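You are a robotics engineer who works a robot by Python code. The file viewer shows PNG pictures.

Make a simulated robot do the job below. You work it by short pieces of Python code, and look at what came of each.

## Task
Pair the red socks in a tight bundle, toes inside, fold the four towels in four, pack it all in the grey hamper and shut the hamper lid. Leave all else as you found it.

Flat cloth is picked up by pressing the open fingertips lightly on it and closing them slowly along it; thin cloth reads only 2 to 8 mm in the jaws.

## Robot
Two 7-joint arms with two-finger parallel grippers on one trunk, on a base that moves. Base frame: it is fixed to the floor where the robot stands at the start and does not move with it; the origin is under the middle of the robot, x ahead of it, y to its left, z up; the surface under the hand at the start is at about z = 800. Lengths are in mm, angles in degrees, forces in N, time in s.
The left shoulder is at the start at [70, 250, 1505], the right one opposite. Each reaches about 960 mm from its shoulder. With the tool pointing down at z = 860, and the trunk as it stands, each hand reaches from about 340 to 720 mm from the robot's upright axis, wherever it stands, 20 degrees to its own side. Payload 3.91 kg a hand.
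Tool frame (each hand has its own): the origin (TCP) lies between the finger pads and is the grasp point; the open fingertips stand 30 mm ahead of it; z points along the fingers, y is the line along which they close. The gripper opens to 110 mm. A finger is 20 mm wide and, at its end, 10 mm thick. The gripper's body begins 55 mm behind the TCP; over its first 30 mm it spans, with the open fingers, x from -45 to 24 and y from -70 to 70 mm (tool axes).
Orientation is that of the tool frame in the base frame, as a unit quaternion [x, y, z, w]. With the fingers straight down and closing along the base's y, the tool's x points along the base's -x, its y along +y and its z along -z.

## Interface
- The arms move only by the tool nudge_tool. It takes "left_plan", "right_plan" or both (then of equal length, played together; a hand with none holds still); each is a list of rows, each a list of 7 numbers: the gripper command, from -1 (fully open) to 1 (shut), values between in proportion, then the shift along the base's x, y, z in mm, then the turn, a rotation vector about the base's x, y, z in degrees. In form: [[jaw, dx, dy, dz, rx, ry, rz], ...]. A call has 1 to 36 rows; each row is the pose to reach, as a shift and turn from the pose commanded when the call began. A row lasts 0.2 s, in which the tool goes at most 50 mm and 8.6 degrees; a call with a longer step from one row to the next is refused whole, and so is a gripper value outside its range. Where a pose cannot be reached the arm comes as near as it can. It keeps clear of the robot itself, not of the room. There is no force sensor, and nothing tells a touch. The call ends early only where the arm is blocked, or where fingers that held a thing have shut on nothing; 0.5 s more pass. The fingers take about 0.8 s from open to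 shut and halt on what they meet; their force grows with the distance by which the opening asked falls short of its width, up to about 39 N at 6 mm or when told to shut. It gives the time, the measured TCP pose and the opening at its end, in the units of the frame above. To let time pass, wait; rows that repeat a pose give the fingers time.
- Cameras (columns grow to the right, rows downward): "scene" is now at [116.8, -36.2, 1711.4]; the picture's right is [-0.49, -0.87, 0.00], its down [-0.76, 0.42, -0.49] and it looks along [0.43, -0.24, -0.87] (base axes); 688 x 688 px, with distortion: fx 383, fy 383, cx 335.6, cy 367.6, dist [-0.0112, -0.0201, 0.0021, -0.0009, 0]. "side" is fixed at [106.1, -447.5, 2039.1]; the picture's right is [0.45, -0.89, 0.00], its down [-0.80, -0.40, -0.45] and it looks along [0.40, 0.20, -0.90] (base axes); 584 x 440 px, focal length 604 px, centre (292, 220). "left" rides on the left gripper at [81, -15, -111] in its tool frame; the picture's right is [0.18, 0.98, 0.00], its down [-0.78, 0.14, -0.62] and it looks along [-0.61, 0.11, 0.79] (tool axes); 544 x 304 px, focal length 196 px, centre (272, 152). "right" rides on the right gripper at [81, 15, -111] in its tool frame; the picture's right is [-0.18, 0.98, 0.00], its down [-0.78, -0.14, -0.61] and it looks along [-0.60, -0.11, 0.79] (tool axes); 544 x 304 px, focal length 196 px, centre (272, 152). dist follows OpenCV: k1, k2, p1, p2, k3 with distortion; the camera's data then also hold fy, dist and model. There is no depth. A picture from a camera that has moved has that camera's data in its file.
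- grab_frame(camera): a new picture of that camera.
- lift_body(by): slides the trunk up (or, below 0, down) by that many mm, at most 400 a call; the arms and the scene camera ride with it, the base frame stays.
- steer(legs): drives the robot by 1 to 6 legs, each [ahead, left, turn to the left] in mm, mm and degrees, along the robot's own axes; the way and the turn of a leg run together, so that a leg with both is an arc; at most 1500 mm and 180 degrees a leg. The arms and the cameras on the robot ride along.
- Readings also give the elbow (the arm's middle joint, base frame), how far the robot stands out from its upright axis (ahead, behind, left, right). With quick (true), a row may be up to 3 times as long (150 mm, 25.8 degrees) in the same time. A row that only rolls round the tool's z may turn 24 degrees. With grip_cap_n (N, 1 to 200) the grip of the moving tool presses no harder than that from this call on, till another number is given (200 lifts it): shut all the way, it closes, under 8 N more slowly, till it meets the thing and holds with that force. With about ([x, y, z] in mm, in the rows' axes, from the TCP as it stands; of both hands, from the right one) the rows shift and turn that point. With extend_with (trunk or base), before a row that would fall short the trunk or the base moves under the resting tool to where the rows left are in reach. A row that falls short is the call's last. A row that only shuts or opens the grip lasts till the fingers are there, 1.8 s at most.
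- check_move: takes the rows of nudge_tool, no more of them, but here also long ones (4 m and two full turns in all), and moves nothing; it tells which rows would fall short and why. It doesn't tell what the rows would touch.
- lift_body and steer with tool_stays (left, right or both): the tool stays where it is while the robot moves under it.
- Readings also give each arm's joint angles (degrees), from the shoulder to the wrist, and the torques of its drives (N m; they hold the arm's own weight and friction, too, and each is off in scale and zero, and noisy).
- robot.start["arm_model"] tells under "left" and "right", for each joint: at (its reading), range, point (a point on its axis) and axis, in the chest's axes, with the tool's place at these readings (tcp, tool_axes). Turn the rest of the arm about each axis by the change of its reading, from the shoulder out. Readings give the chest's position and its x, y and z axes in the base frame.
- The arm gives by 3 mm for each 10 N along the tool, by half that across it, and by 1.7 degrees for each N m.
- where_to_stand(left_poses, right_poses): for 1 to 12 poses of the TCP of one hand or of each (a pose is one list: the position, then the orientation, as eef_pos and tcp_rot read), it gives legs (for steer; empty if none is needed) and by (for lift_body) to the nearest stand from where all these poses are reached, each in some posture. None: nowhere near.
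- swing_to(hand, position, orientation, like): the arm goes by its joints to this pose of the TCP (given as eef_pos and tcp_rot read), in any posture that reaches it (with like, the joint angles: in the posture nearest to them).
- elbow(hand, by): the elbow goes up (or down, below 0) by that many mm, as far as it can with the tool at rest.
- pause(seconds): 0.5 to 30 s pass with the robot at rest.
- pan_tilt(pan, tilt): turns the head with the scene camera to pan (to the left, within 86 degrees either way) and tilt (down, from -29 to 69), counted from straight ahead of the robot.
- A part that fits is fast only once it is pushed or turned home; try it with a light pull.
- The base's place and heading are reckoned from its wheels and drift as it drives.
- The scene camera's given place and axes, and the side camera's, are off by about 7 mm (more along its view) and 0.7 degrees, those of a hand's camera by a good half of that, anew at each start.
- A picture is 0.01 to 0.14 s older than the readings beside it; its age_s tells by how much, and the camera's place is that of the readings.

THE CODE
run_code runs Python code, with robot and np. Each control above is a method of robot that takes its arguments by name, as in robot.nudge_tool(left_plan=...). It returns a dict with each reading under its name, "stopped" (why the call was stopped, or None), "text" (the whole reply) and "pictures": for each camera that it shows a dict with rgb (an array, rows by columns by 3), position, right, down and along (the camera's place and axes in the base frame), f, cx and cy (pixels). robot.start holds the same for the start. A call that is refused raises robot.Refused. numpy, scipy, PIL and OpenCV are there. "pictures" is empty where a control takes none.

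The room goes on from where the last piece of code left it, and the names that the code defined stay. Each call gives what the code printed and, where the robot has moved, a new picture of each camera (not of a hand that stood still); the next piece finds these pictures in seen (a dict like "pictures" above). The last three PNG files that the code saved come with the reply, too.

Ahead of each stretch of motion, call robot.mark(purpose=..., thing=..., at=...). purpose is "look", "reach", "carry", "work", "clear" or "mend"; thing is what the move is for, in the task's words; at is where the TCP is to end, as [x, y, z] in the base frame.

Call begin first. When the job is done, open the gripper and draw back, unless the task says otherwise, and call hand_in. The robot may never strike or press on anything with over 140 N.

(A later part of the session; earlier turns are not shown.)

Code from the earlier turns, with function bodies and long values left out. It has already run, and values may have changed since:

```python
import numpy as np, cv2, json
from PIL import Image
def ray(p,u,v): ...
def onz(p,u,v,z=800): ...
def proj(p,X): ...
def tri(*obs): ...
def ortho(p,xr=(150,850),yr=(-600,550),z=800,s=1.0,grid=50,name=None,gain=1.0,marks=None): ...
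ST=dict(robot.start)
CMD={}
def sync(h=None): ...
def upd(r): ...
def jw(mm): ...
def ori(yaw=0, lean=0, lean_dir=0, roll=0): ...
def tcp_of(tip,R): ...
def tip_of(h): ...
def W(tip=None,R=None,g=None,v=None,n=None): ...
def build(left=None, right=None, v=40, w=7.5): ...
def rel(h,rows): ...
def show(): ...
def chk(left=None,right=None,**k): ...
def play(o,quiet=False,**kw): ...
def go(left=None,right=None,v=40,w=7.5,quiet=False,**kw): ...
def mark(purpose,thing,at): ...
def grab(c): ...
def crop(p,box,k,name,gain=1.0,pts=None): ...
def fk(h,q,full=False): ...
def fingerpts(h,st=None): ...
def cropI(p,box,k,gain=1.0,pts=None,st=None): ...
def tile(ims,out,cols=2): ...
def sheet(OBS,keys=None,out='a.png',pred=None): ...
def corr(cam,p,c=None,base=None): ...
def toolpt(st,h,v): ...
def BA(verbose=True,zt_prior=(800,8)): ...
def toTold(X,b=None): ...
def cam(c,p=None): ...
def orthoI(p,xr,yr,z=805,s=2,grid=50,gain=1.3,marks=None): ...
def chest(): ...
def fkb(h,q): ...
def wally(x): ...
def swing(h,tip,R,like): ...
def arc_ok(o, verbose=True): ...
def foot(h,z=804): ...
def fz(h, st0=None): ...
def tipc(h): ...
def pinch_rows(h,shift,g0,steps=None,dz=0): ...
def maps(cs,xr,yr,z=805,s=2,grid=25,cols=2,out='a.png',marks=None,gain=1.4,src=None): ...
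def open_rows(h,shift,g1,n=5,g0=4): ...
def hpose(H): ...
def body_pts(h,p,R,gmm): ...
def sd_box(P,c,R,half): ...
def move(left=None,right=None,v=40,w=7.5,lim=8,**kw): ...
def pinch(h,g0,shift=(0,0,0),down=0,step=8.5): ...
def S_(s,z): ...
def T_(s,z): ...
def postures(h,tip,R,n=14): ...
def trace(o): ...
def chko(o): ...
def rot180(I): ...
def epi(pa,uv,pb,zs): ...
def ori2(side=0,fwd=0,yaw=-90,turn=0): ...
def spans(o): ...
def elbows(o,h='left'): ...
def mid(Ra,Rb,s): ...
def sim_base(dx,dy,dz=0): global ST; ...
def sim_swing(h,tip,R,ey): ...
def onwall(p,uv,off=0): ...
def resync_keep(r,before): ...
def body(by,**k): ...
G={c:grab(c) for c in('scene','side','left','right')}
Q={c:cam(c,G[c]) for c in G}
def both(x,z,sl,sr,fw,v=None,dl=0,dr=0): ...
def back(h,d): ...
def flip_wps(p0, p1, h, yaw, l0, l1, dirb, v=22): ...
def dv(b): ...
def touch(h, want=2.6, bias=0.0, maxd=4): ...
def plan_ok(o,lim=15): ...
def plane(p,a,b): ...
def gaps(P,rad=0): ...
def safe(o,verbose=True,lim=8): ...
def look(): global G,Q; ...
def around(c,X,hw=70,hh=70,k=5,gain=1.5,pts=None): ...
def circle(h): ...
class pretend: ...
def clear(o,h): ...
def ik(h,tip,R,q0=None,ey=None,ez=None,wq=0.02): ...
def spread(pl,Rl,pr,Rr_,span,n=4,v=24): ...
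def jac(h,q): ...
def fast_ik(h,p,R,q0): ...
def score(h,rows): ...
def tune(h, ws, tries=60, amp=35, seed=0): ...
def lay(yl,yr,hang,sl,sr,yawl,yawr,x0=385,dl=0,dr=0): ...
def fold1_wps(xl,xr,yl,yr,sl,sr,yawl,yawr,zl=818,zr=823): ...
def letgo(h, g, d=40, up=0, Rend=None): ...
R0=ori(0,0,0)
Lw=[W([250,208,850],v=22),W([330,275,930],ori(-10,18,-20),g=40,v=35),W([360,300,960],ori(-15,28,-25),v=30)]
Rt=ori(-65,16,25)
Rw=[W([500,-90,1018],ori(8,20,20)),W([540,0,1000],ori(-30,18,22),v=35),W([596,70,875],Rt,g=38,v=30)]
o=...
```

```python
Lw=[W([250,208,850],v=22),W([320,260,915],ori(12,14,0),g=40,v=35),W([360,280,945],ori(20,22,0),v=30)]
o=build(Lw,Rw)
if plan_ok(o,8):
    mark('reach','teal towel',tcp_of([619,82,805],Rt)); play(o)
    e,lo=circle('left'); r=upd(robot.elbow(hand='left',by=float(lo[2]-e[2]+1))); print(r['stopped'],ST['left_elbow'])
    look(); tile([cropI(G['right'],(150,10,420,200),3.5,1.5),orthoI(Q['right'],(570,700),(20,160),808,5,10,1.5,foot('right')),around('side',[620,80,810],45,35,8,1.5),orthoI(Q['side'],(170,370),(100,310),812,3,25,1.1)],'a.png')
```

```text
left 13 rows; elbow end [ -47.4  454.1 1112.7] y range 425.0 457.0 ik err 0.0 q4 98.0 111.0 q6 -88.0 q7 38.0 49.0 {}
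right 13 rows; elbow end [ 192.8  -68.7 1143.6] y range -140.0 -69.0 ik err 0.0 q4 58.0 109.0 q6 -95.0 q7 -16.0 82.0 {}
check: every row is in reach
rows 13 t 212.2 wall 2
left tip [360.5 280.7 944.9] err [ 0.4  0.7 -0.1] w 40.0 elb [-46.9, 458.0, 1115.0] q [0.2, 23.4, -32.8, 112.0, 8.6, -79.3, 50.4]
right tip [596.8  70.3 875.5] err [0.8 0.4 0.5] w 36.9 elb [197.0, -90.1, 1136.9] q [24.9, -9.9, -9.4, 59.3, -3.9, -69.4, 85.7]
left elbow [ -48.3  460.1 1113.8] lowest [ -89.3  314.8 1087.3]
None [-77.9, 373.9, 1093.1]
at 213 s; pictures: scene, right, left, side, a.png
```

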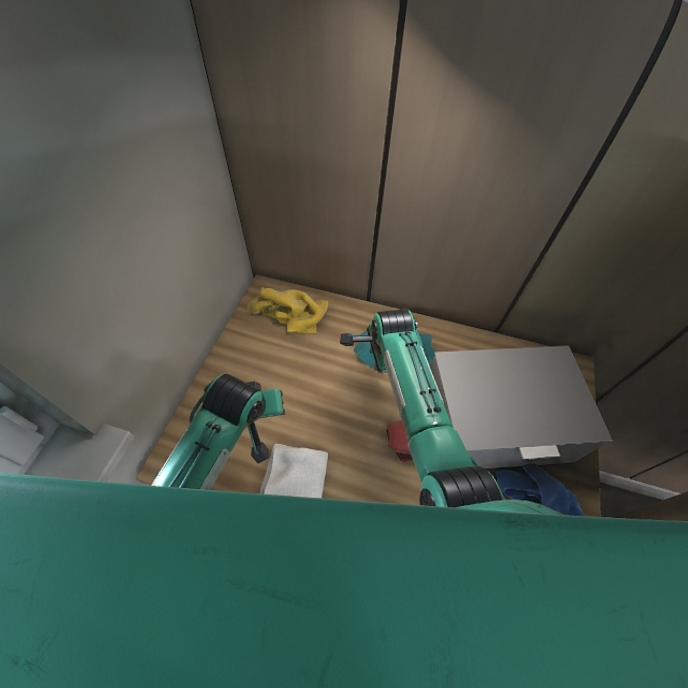

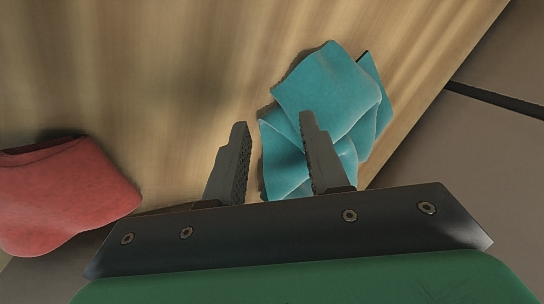

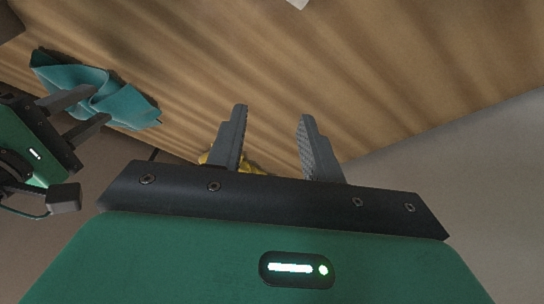

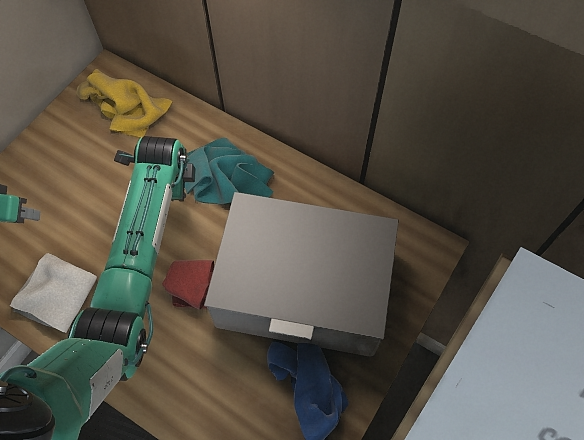

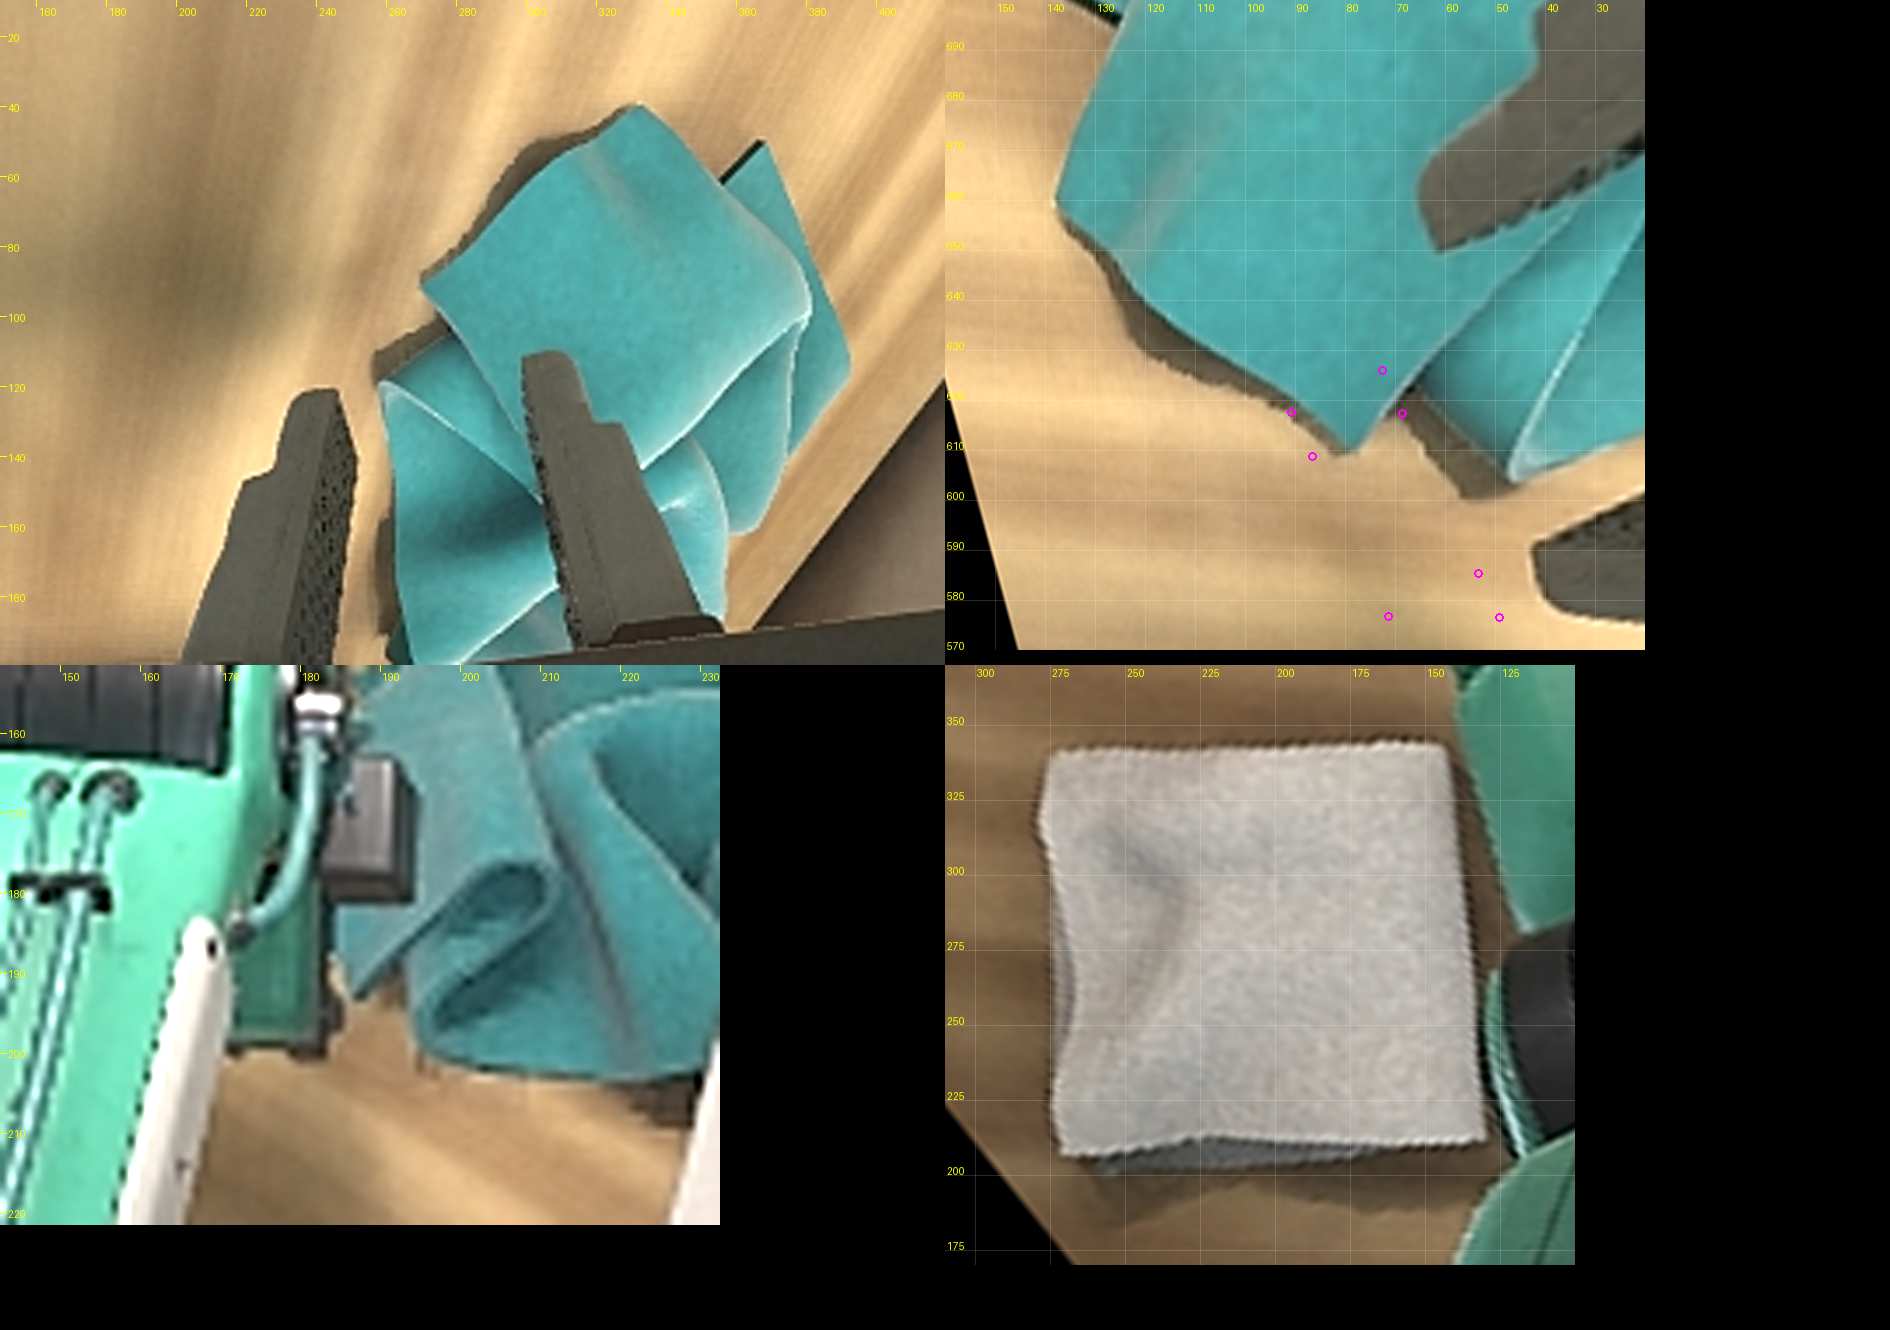

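```python
C=np.array([609,79,0.]); b=28; Rt=ori(b-90,6,b); c=C+dv(b)*12.5
mark('reach','teal towel',tcp_of([c[0],c[1],805],Rt))
if move(right=[W([c[0],c[1],886],Rt,g=38,v=20)]):
    body(-65); show()
    o=build(right=[W([c[0],c[1],805.5],v=9)]); safe(o)
    look(); tile([cropI(G['right'],(170,30,390,190),4,1.5),orthoI(Q['right'],(570,700),(20,160),806,5,10,1.5,foot('right'))],'a.png')
```

```text
right 2 rows; elbow end [ 268.5  -66.7 1192.9] y range -78.0 -67.0 ik err 0.0 q4 40.0 50.0 q6 -73.0 q7 85.0 85.0 {}
rows 2 t 214.1 wall 0
left tip [361.3 280.9 944.8] err [ 1.3  0.9 -0.2] w 40.0 elb [-77.9, 373.9, 1093.1] q [-6.3, 11.1, -20.5, 112.0, 2.4, -80.7, 35.5]
right tip [620.8  86.  886.3] err [0.7 1.3 0.3] w 36.9 elb [264.1, -68.0, 1187.9] q [37.4, -11.8, -9.0, 41.8, -3.5, -74.5, 84.7]
None [-74.9, 52.0, 1421.1]
left tip [360.4 280.2 880.6] err [0.4 0.1 0.6] w 40.0 elb [-79.0, 371.1, 1026.9] q [-6.4, 10.6, -20.1, 112.0, 2.1, -80.8, 34.9]
right tip [620.5  85.4 821.5] err [0.3 0.6 0.5] w 36.9 elb [265.0, -69.0, 1122.9] q [37.4, -11.6, -9.4, 41.7, -3.0, -74.3, 84.9]
right 2 rows; elbow end [ 274.   -65.7 1132.2] y range -66.0 -66.0 ik err 0.0 q4 35.0 38.0 q6 -72.0 q7 85.0 85.0 {}
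at 216 s; pictures: scene, right, left, side, a.png
```

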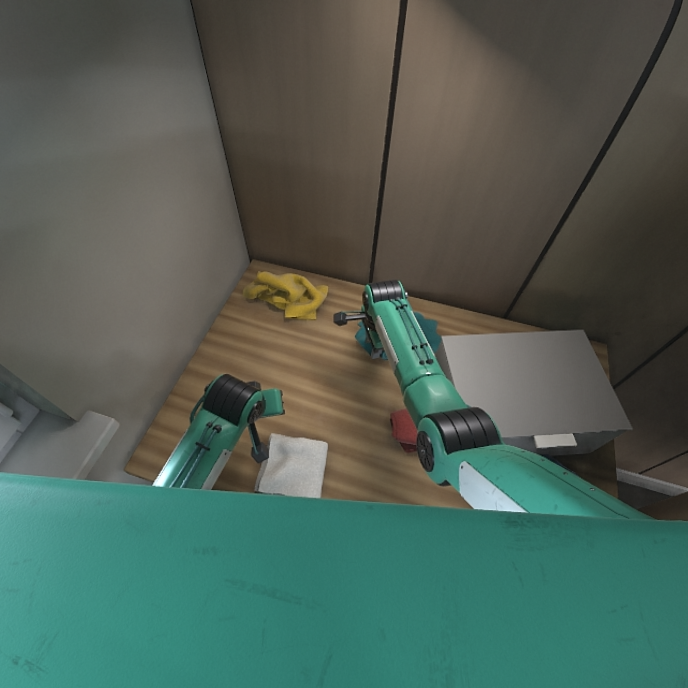

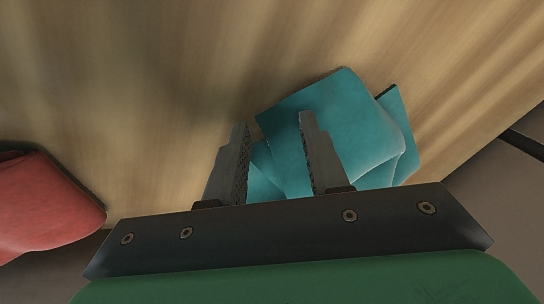

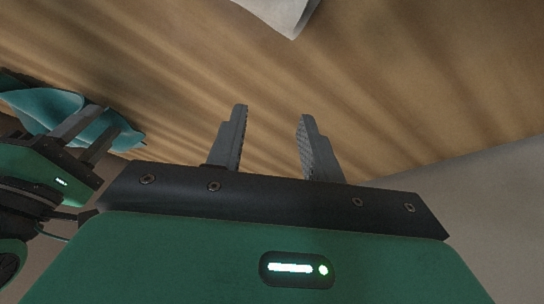

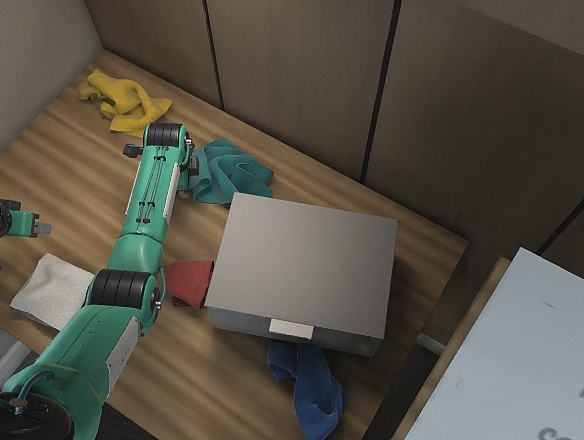

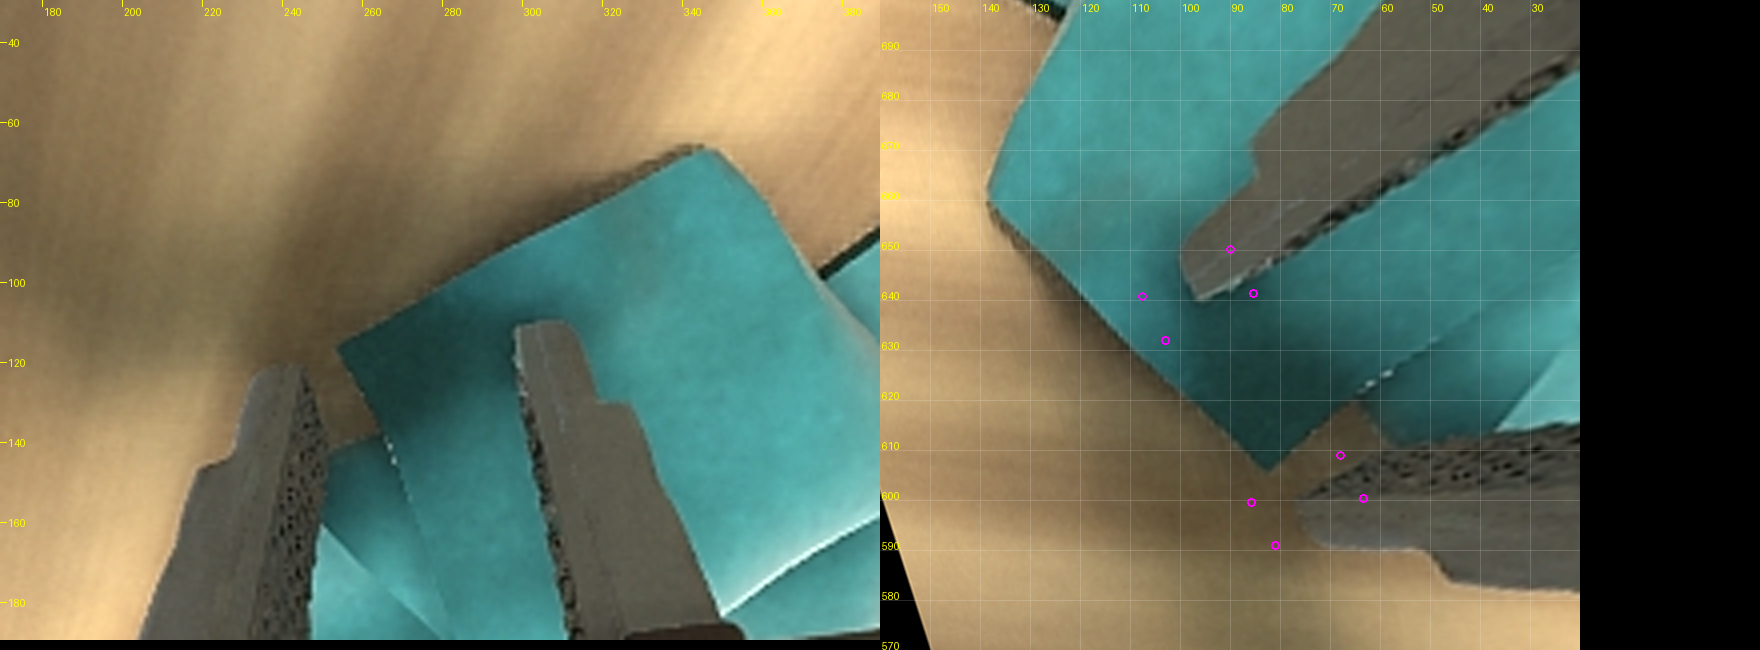

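```python
c2=c-6*dv(b)+3*dv(b+90)
move(right=[W([c2[0],c2[1],815],g=42,v=8),W([c2[0],c2[1],805],v=8)]); print(touch('right',bias=0.5))
look(); tile([cropI(G['right'],(170,30,390,190),4,1.5),orthoI(Q['right'],(570,700),(20,160),806,5,10,1.5,foot('right'))],'a.png')
```

```text
right 3 rows; elbow end [ 265.5  -67.1 1124.6] y range -68.0 -67.0 ik err 0.0 q4 38.0 41.0 q6 -74.0 q7 85.0 85.0 {}
rows 3 t 216.5 wall 1
left tip [360.8 280.9 880.1] err [0.8 0.9 0.1] w 40.0 elb [-78.9, 370.9, 1028.1] q [-6.4, 10.6, -20.0, 111.9, 2.2, -80.8, 34.9]
right tip [614.   84.9 805.9] err [0.6 0.4 0.9] w 41.9 elb [262.1, -69.1, 1121.0] q [37.0, -11.6, -9.5, 40.0, -3.2, -72.3, 85.1]
(2.235656861048119, np.float64(0.364343138951881))
at 217 s; pictures: scene, right, side, a.png
```

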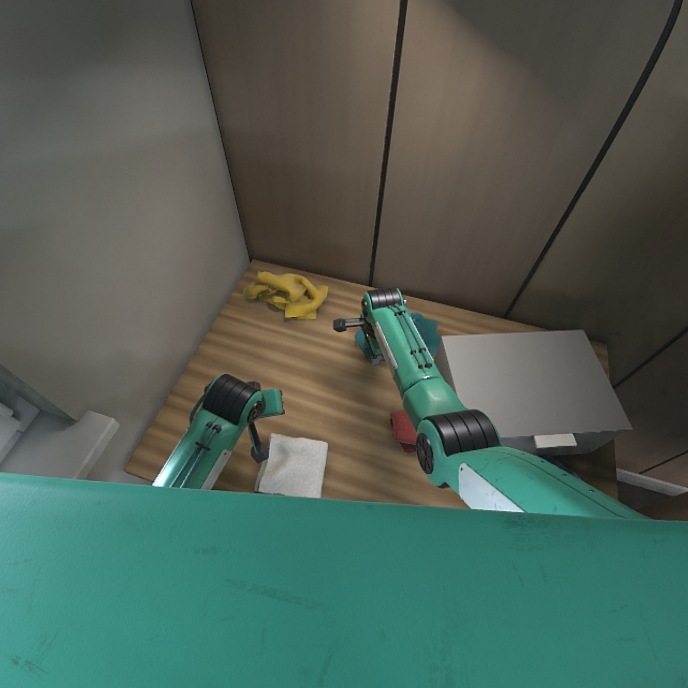

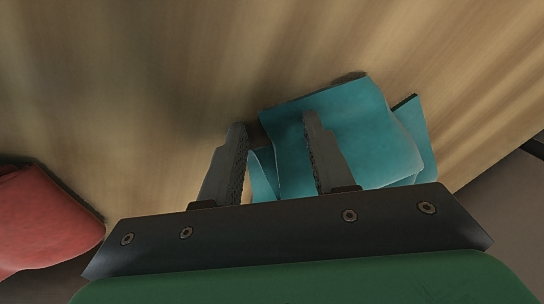

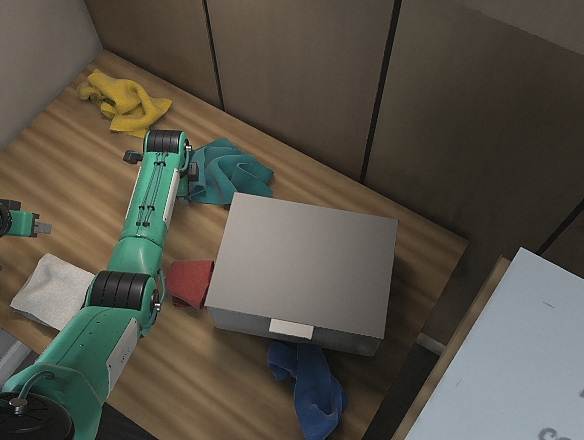

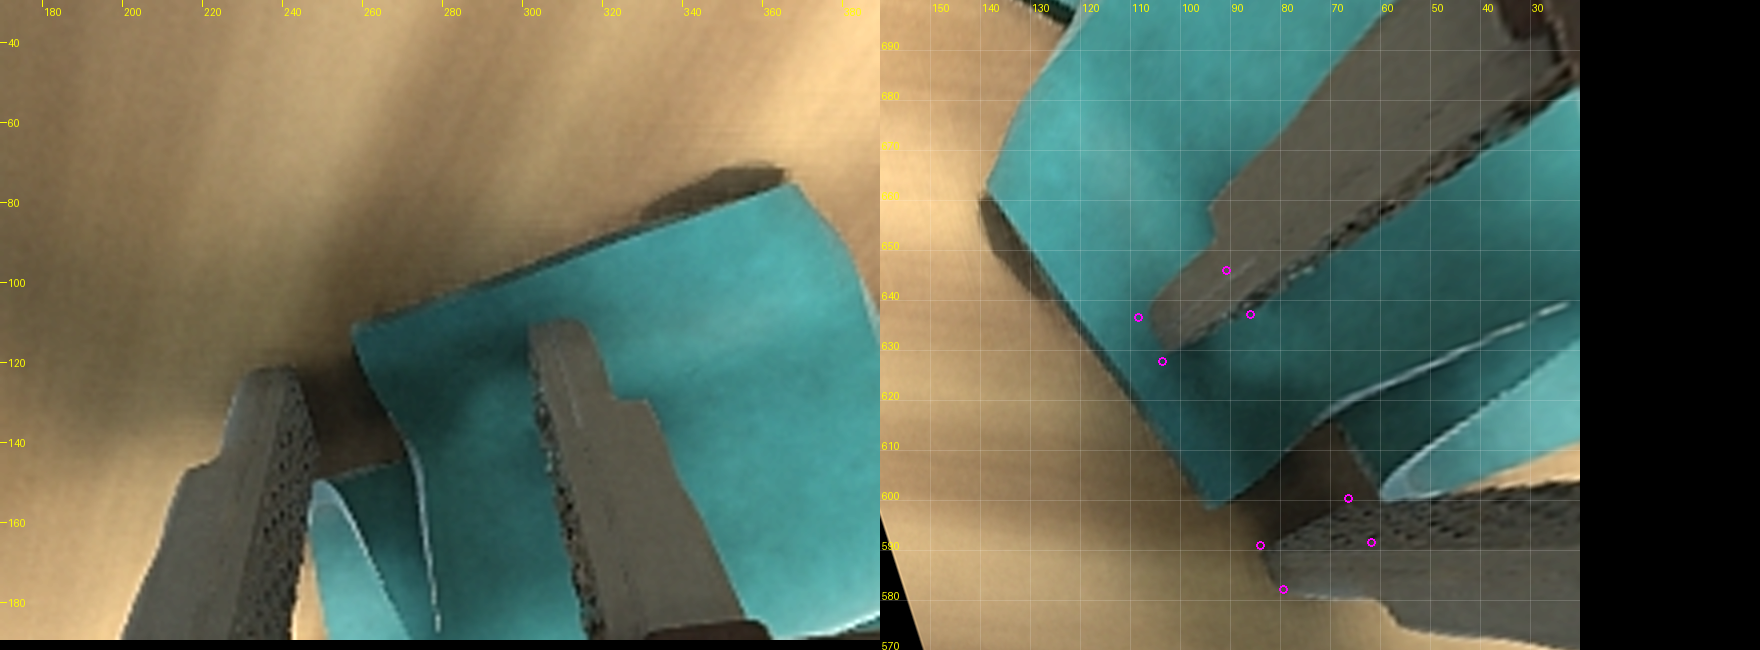

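```python
inner=tipc('right')+21*dv(b); b=12; Rt=ori(b-90,6,b); c3=inner-21*dv(b)
move(right=[W([c3[0],c3[1],805.5],Rt),W([c3[0],c3[1],802.5],n=1)],quiet=True)
d,e=touch('right',bias=0.5); print(d,e)
rows=pinch('right',42,12*dv(b)+[0,0,-1.5],max(d,0),step=7)
mark('work','teal towel',rows[-1][0]); play({'right':rows})
mark('carry','teal towel',CMD['right'][0]+[0,0,65]); body(65); show()
look(); tile([cropI(G['right'],(170,30,390,190),4,1.5),around('left',tipc('right'),60,45,7,1.6)],'a.png')
```

```text
right 4 rows; elbow end [ 263.8  -57.7 1127.1] y range -63.0 -58.0 ik err 0.0 q4 37.0 38.0 q6 -71.0 q7 91.0 102.0 {}
0.03565686104818733 2.5643431389518128
rows 7 t 219.2 wall 2
left tip [360.4 280.7 880.3] err [0.4 0.6 0.3] w 40.0 elb [-77.8, 371.0, 1027.0] q [-6.3, 10.6, -20.0, 111.8, 2.2, -80.7, 34.9]
right tip [623.9  93.5 805.4] err [0.9 0.9 4.4] w 4.7 elb [278.0, -55.0, 1141.0] q [40.8, -13.5, -6.6, 32.6, -7.2, -69.2, 101.7]
None [-74.5, 52.3, 1485.8]
left tip [360.9 281.1 944.7] err [ 0.9  1.1 -0.3] w 40.0 elb [-79.1, 370.9, 1092.0] q [-6.4, 10.7, -20.1, 112.0, 2.2, -80.8, 34.9]
right tip [623.7  92.4 865.9] err [ 0.8 -0.3  0. ] w 3.7 elb [278.0, -54.8, 1204.0] q [40.7, -13.4, -6.8, 32.4, -7.0, -68.9, 101.7]
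at 221 s; pictures: scene, right, left, side, a.png
```

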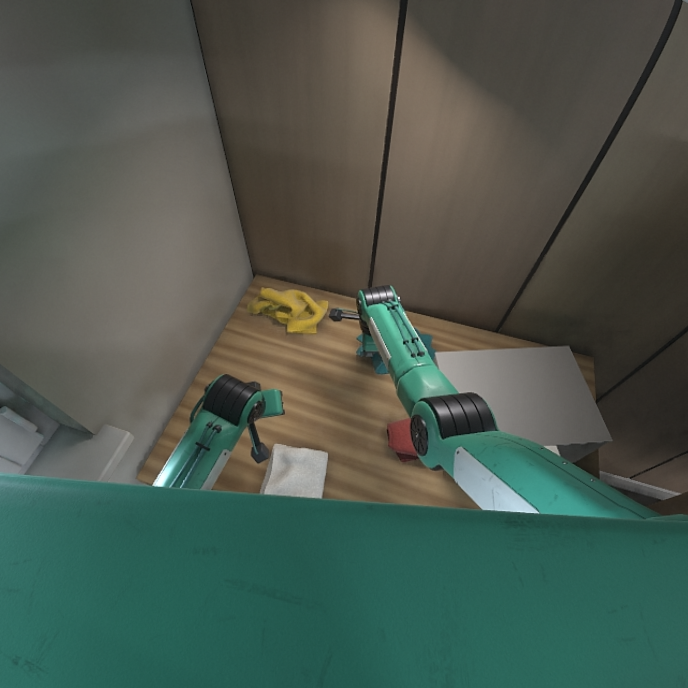

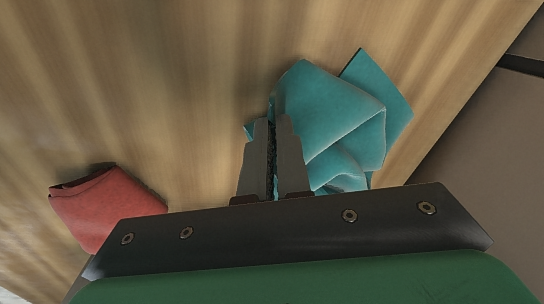

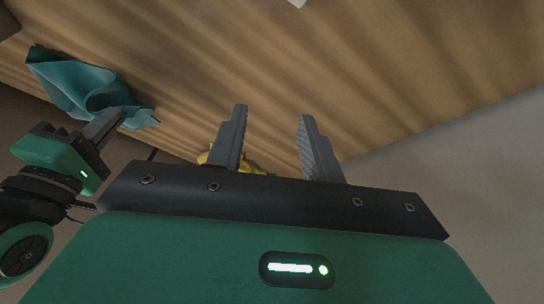

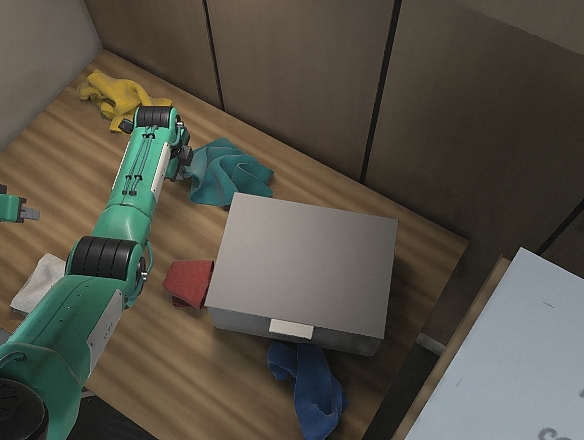

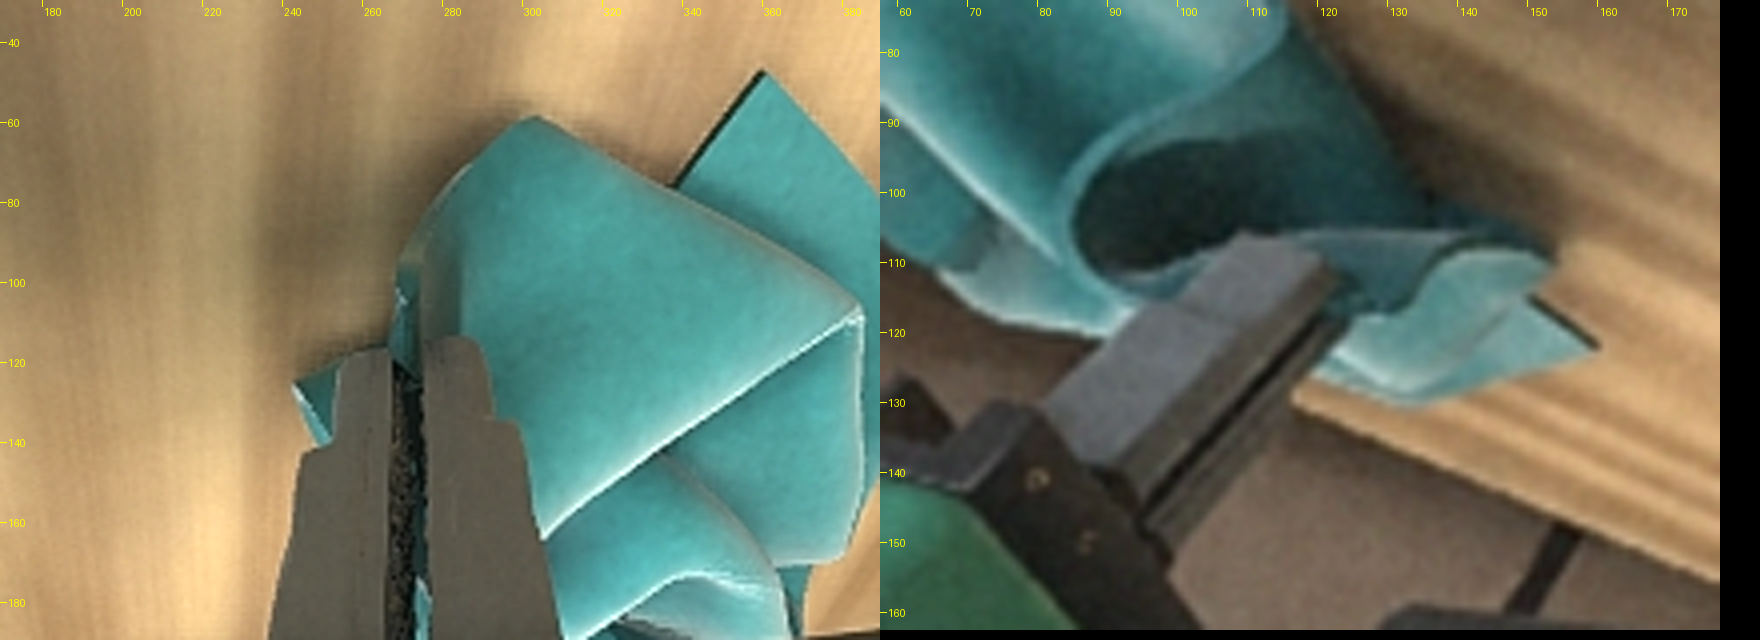

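```python
Rw=[W([605,120,980],ori(-76,22,30),v=30),W([555,128,1140],ori(-73,48,50),v=36),W([510,120,1280],ori(-70,68,60),v=32)]
Rl=ori(-30,75,-30)
Lw=[W([365,295,985],mid(CMD['left'][1],Rl,1/3)),W([370,295,1015],mid(CMD['left'][1],Rl,2/3)),W([375,285,1025],Rl,g=45)]
Lw=tune('left',Lw)
o=build(Lw,Rw); plan_ok(o,8)
```

```text
left bend [-41.1  21.8 -24.1] {'cl': np.float64(61.92065897342687), 'err': np.float64(0.040310700826585645), 'sw': np.float64(11.853406408972205), 'jm': np.float64(10.786456892255977), 'el': array([-174.,  333., 1107.]), 'q': array([-21.,   6.,   3., 110.,  74., -41., -73.])}
left 19 rows; elbow end [-173.9  331.4 1107. ] y range 331.0 447.0 ik err 0.0 q4 99.0 112.0 q6 -80.0 q7 -73.0 30.0 {'arm-wall': (42, 10)}
right 19 rows; elbow end [ 132.2  -77.7 1115.8] y range -78.0 -56.0 ik err 0.0 q4 37.0 120.0 q6 -85.0 q7 92.0 101.0 {}
check: every row is in reach
at 221 s; pictures: scene, side
```

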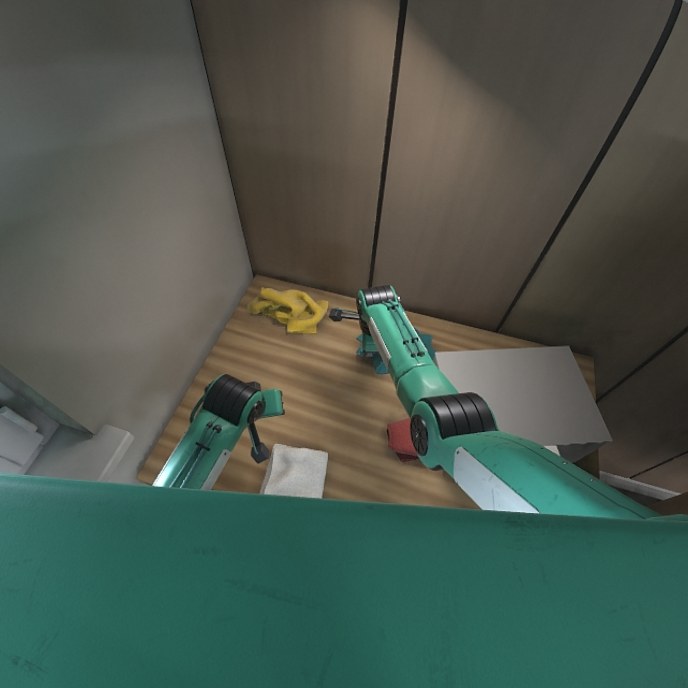

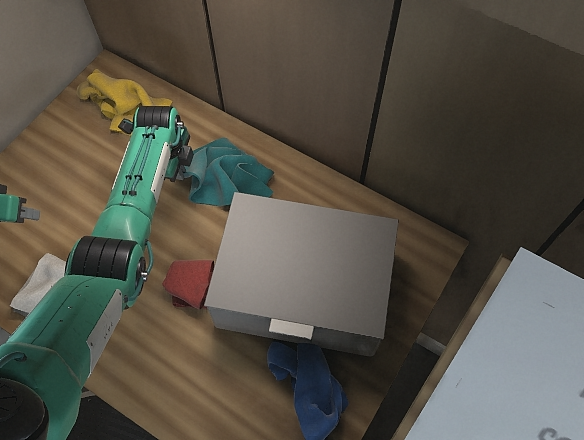

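```python
for Rl,tp in((ori(-30,75,-30),[375,285,1025]),(ori(-20,75,-25),[375,260,1025]),(ori(-10,70,-25),[375,260,1020])):
    L2=[W(tipc('left')+(np.array(tp)-tipc('left'))*s,mid(CMD['left'][1],Rl,s),g=45) for s in(1/3,2/3,1)]
    safe(build(L2)); L3=tune('left',L2,amp=14); safe(build(L3))
```

```text
left 10 rows; elbow end [-120.6  563.6 1184.4] y range 387.0 564.0 ik err 0.0 q4 110.0 117.0 q6 -74.0 q7 15.0 32.0 {'arm-wall': (-9, 9), 'upper-wall': (-19, 9), 'elbow-wall': (-34, 9)}
NOT SAFE
left bend [-13.8   9.9 -11. ] {'cl': np.float64(-23.37878870388829), 'err': np.float64(0.09222958489873802), 'sw': np.float64(57.72895059817061), 'jm': np.float64(10.683099185549018), 'el': array([-128.,  553., 1178.]), 'q': array([-12.,  41., -30., 110.,  56.,  -3., -30.])}
left 11 rows; elbow end [-128.1  553.3 1178. ] y range 393.0 553.0 ik err 0.0 q4 110.0 114.0 q6 -76.0 q7 -30.0 30.0 {'arm-wall': (2, 10), 'upper-wall': (-8, 10), 'elbow-wall': (-23, 10)}
NOT SAFE
left 9 rows; elbow end [-145.   508.5 1152. ] y range 385.0 509.0 ik err 0.0 q4 112.0 117.0 q6 -74.0 q7 21.0 33.0 {'upper-wall': (38, 8), 'elbow-wall': (23, 8)}
left bend [-12.8  10.7 -11.4] {'cl': np.float64(53.51539783529847), 'err': np.float64(0.049048503576281814), 'sw': np.float64(37.25446279113688), 'jm': np.float64(8.417270583306472), 'el': array([-160.,  480., 1141.]), 'q': array([-18.,  28., -23., 112.,  37.,  -9., -15.])}
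left 11 rows; elbow end [-159.6  479.6 1141. ] y range 390.0 480.0 ik err 0.0 q4 112.0 115.0 q6 -77.0 q7 -15.0 30.0 {}
left 8 rows; elbow end [-143.5  504.6 1149.3] y range 384.0 505.0 ik err 0.0 q4 114.0 117.0 q6 -74.0 q7 21.0 33.0 {'upper-wall': (42, 7), 'elbow-wall': (27, 7)}
left bend [-14.3   9.5 -11.5] {'cl': np.float64(70.75997402341761), 'err': np.float64(0.031137682431818636), 'sw': np.float64(28.811258708027083), 'jm': np.float64(9.137782331375892), 'el': array([-169.,  443., 1128.]), 'q': array([-19.,  23., -17., 114.,  41., -20., -13.])}
left 10 rows; elbow end [-168.9  442.6 1128.3] y range 389.0 450.0 ik err 0.0 q4 113.0 115.0 q6 -77.0 q7 -13.0 31.0 {}
at 221 s; pictures: none, as the robot has not moved
```

```python
mark('carry','teal towel',tcp_of(Rw[-1]['tip'],Rw[-1]['R'])); move(right=Rw)
look(); X=[510,120,1060]; tile([around('scene',X,90,110,4,1.6),around('side',X,110,110,4,1.6)],'a.png')
```

```text
right 14 rows; elbow end [ 132.2  -77.6 1115.9] y range -78.0 -58.0 ik err 0.0 q4 44.0 120.0 q6 -84.0 q7 91.0 101.0 {}
rows 14 t 224.0 wall 4
left tip [361.1 281.  945.1] err [1.1 1.  0.1] w 40.0 elb [-77.7, 371.1, 1092.0] q [-6.3, 10.7, -20.0, 111.9, 2.2, -80.9, 34.9]
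right tip [ 510.9  119.6 1280.5] err [ 0.9 -0.4  0.5] w 3.7 elb [143.1, -116.1, 1109.9] q [15.7, -7.4, -7.4, 120.2, 37.0, -81.0, 98.7]
at 224 s; pictures: scene, right, side, a.png
```

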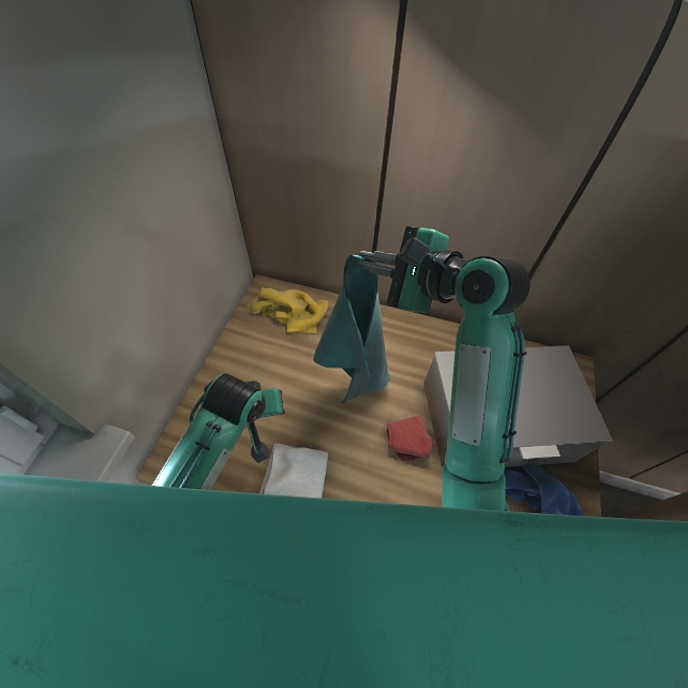

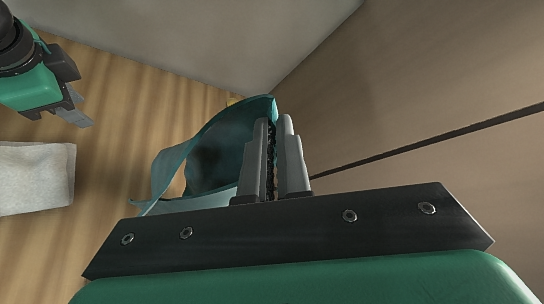

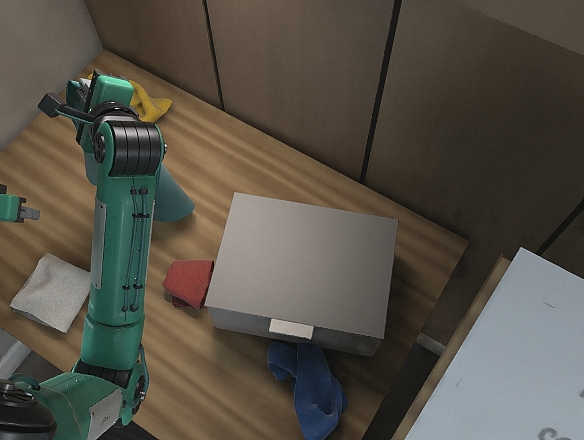

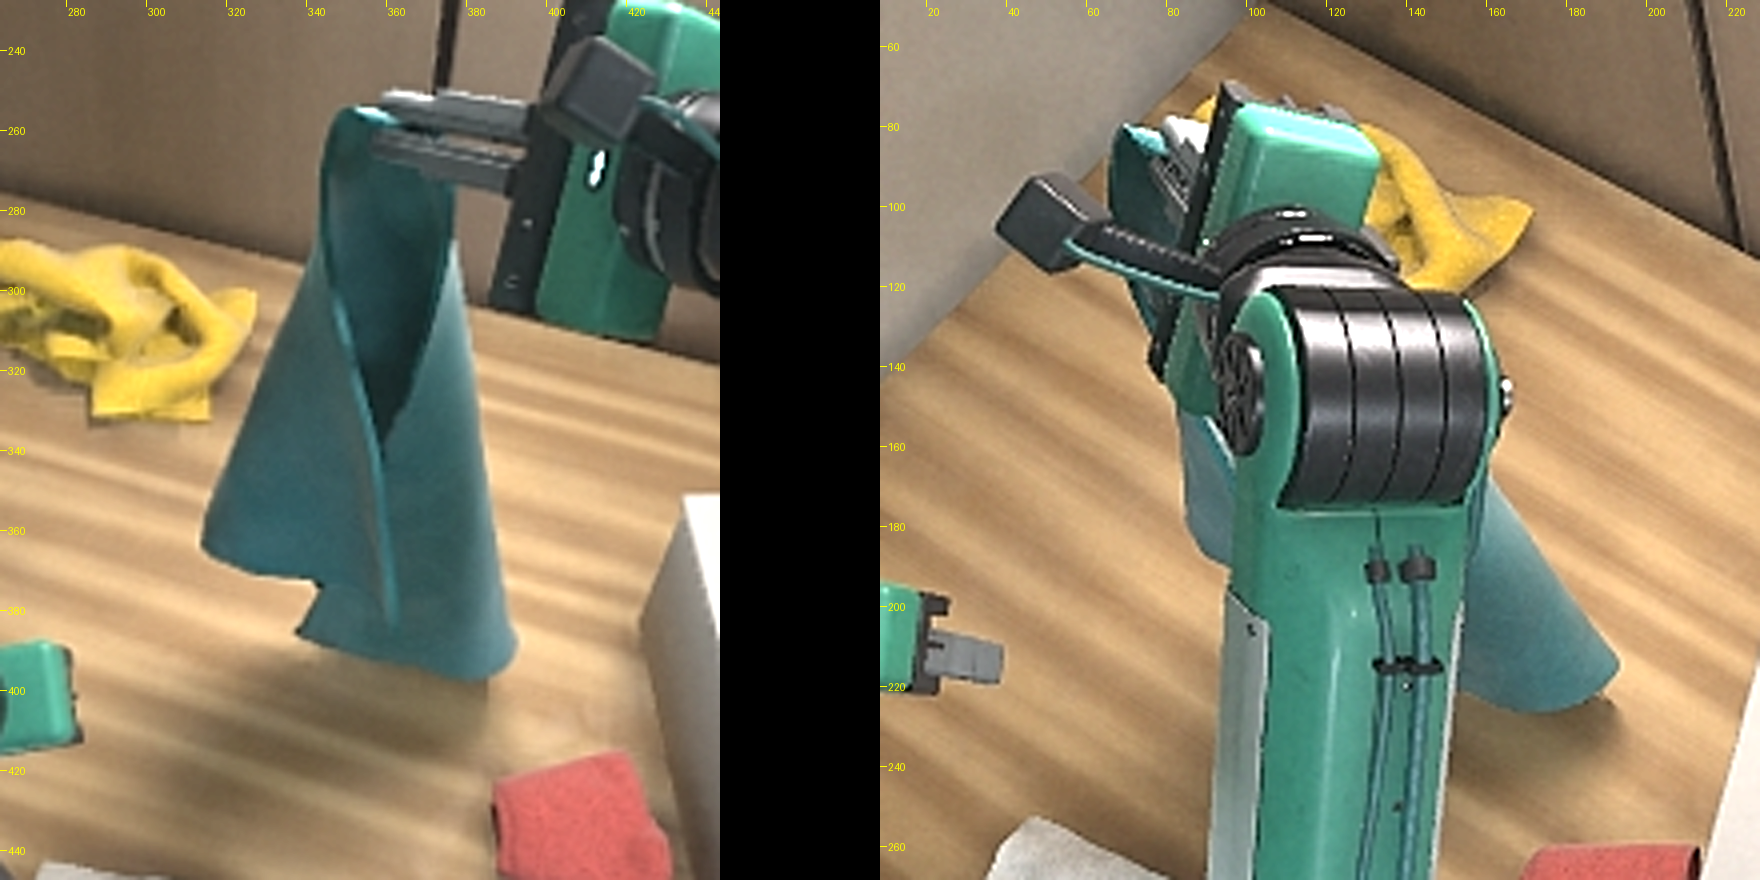

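```python
look(); X=[510,120,1060]; tile([around('scene',X,70,100,5,1.8),cropI(G['right'],(100,80,300,240),5,1.6)],'a.png')
Image.fromarray(G['left']['rgb']).save('b.png')
```

```text
at 229 s; pictures: a.png, b.png
```

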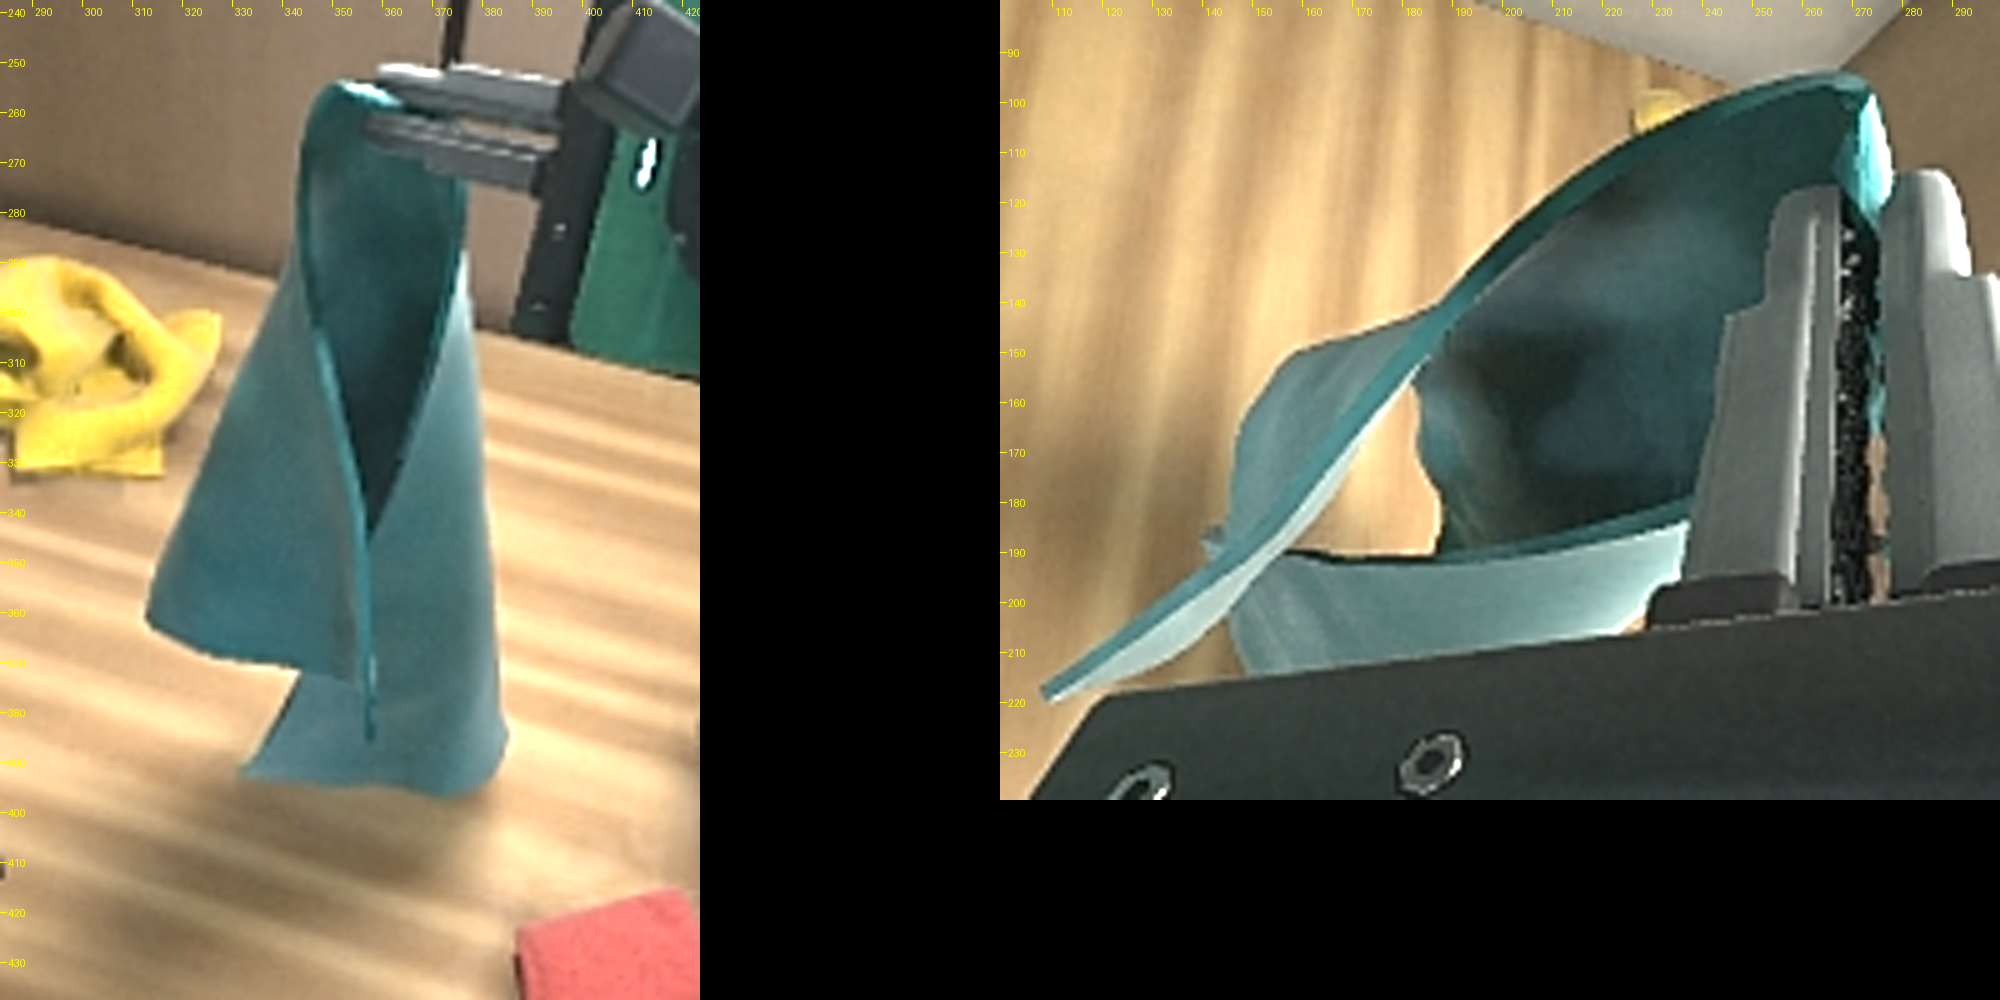

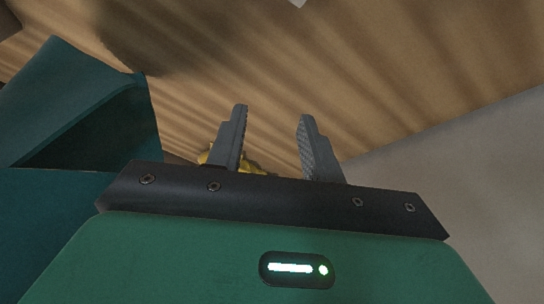

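```python
A,res=tri((Q['scene'],357.7,385.7),(Q['right'],108,218.5)); print(A,res,np.linalg.norm(A-tip_of('right')))
B,res=tri((Q['scene'],331.5,392),(Q['right'],140,187.5),(Q['left'],53,36)); print(B,res,np.linalg.norm(B-tip_of('right')))
print(tri((Q['scene'],356.3,345),(Q['right'],150,191)))
print(tri((Q['scene'],349,255),(Q['right'],268,95)))
print(onz(Q['scene'],340,370,A[2]),onz(Q['scene'],355,373.5,A[2]),onz(Q['scene'],313,361,A[2]),onz(Q['right'],131,212,A[2]),onz(Q['right'],146,200,A[2]),onz(Q['right'],147,168,A[2]))
print(onz(Q['left'],145,74,900),onz(Q['left'],145,74,850))
```

```text
[ 410.8   91.1 1043.3] [3.1, 3.1] 258.98846155942937
[431.4 136.7 939.9] [18.0, 22.4, 37.2] 350.1306216955746
(array([ 448.1,  106.9, 1127. ]), [1.5, 1.5])
(array([ 499.5,  138.2, 1293. ]), [1.2, 1.2])
[ 439.3  135.6 1043.3] [ 437.6  104.4 1043.3] [ 448.8  194.1 1043.3] [ 434.8   92.7 1043.3] [ 452.1  107.2 1043.3] [ 452.8  155.3 1043.3]
[437.2 159.5 900. ] [499.2 132.7 850. ]
at 229 s; pictures: none, as the robot has not moved
```

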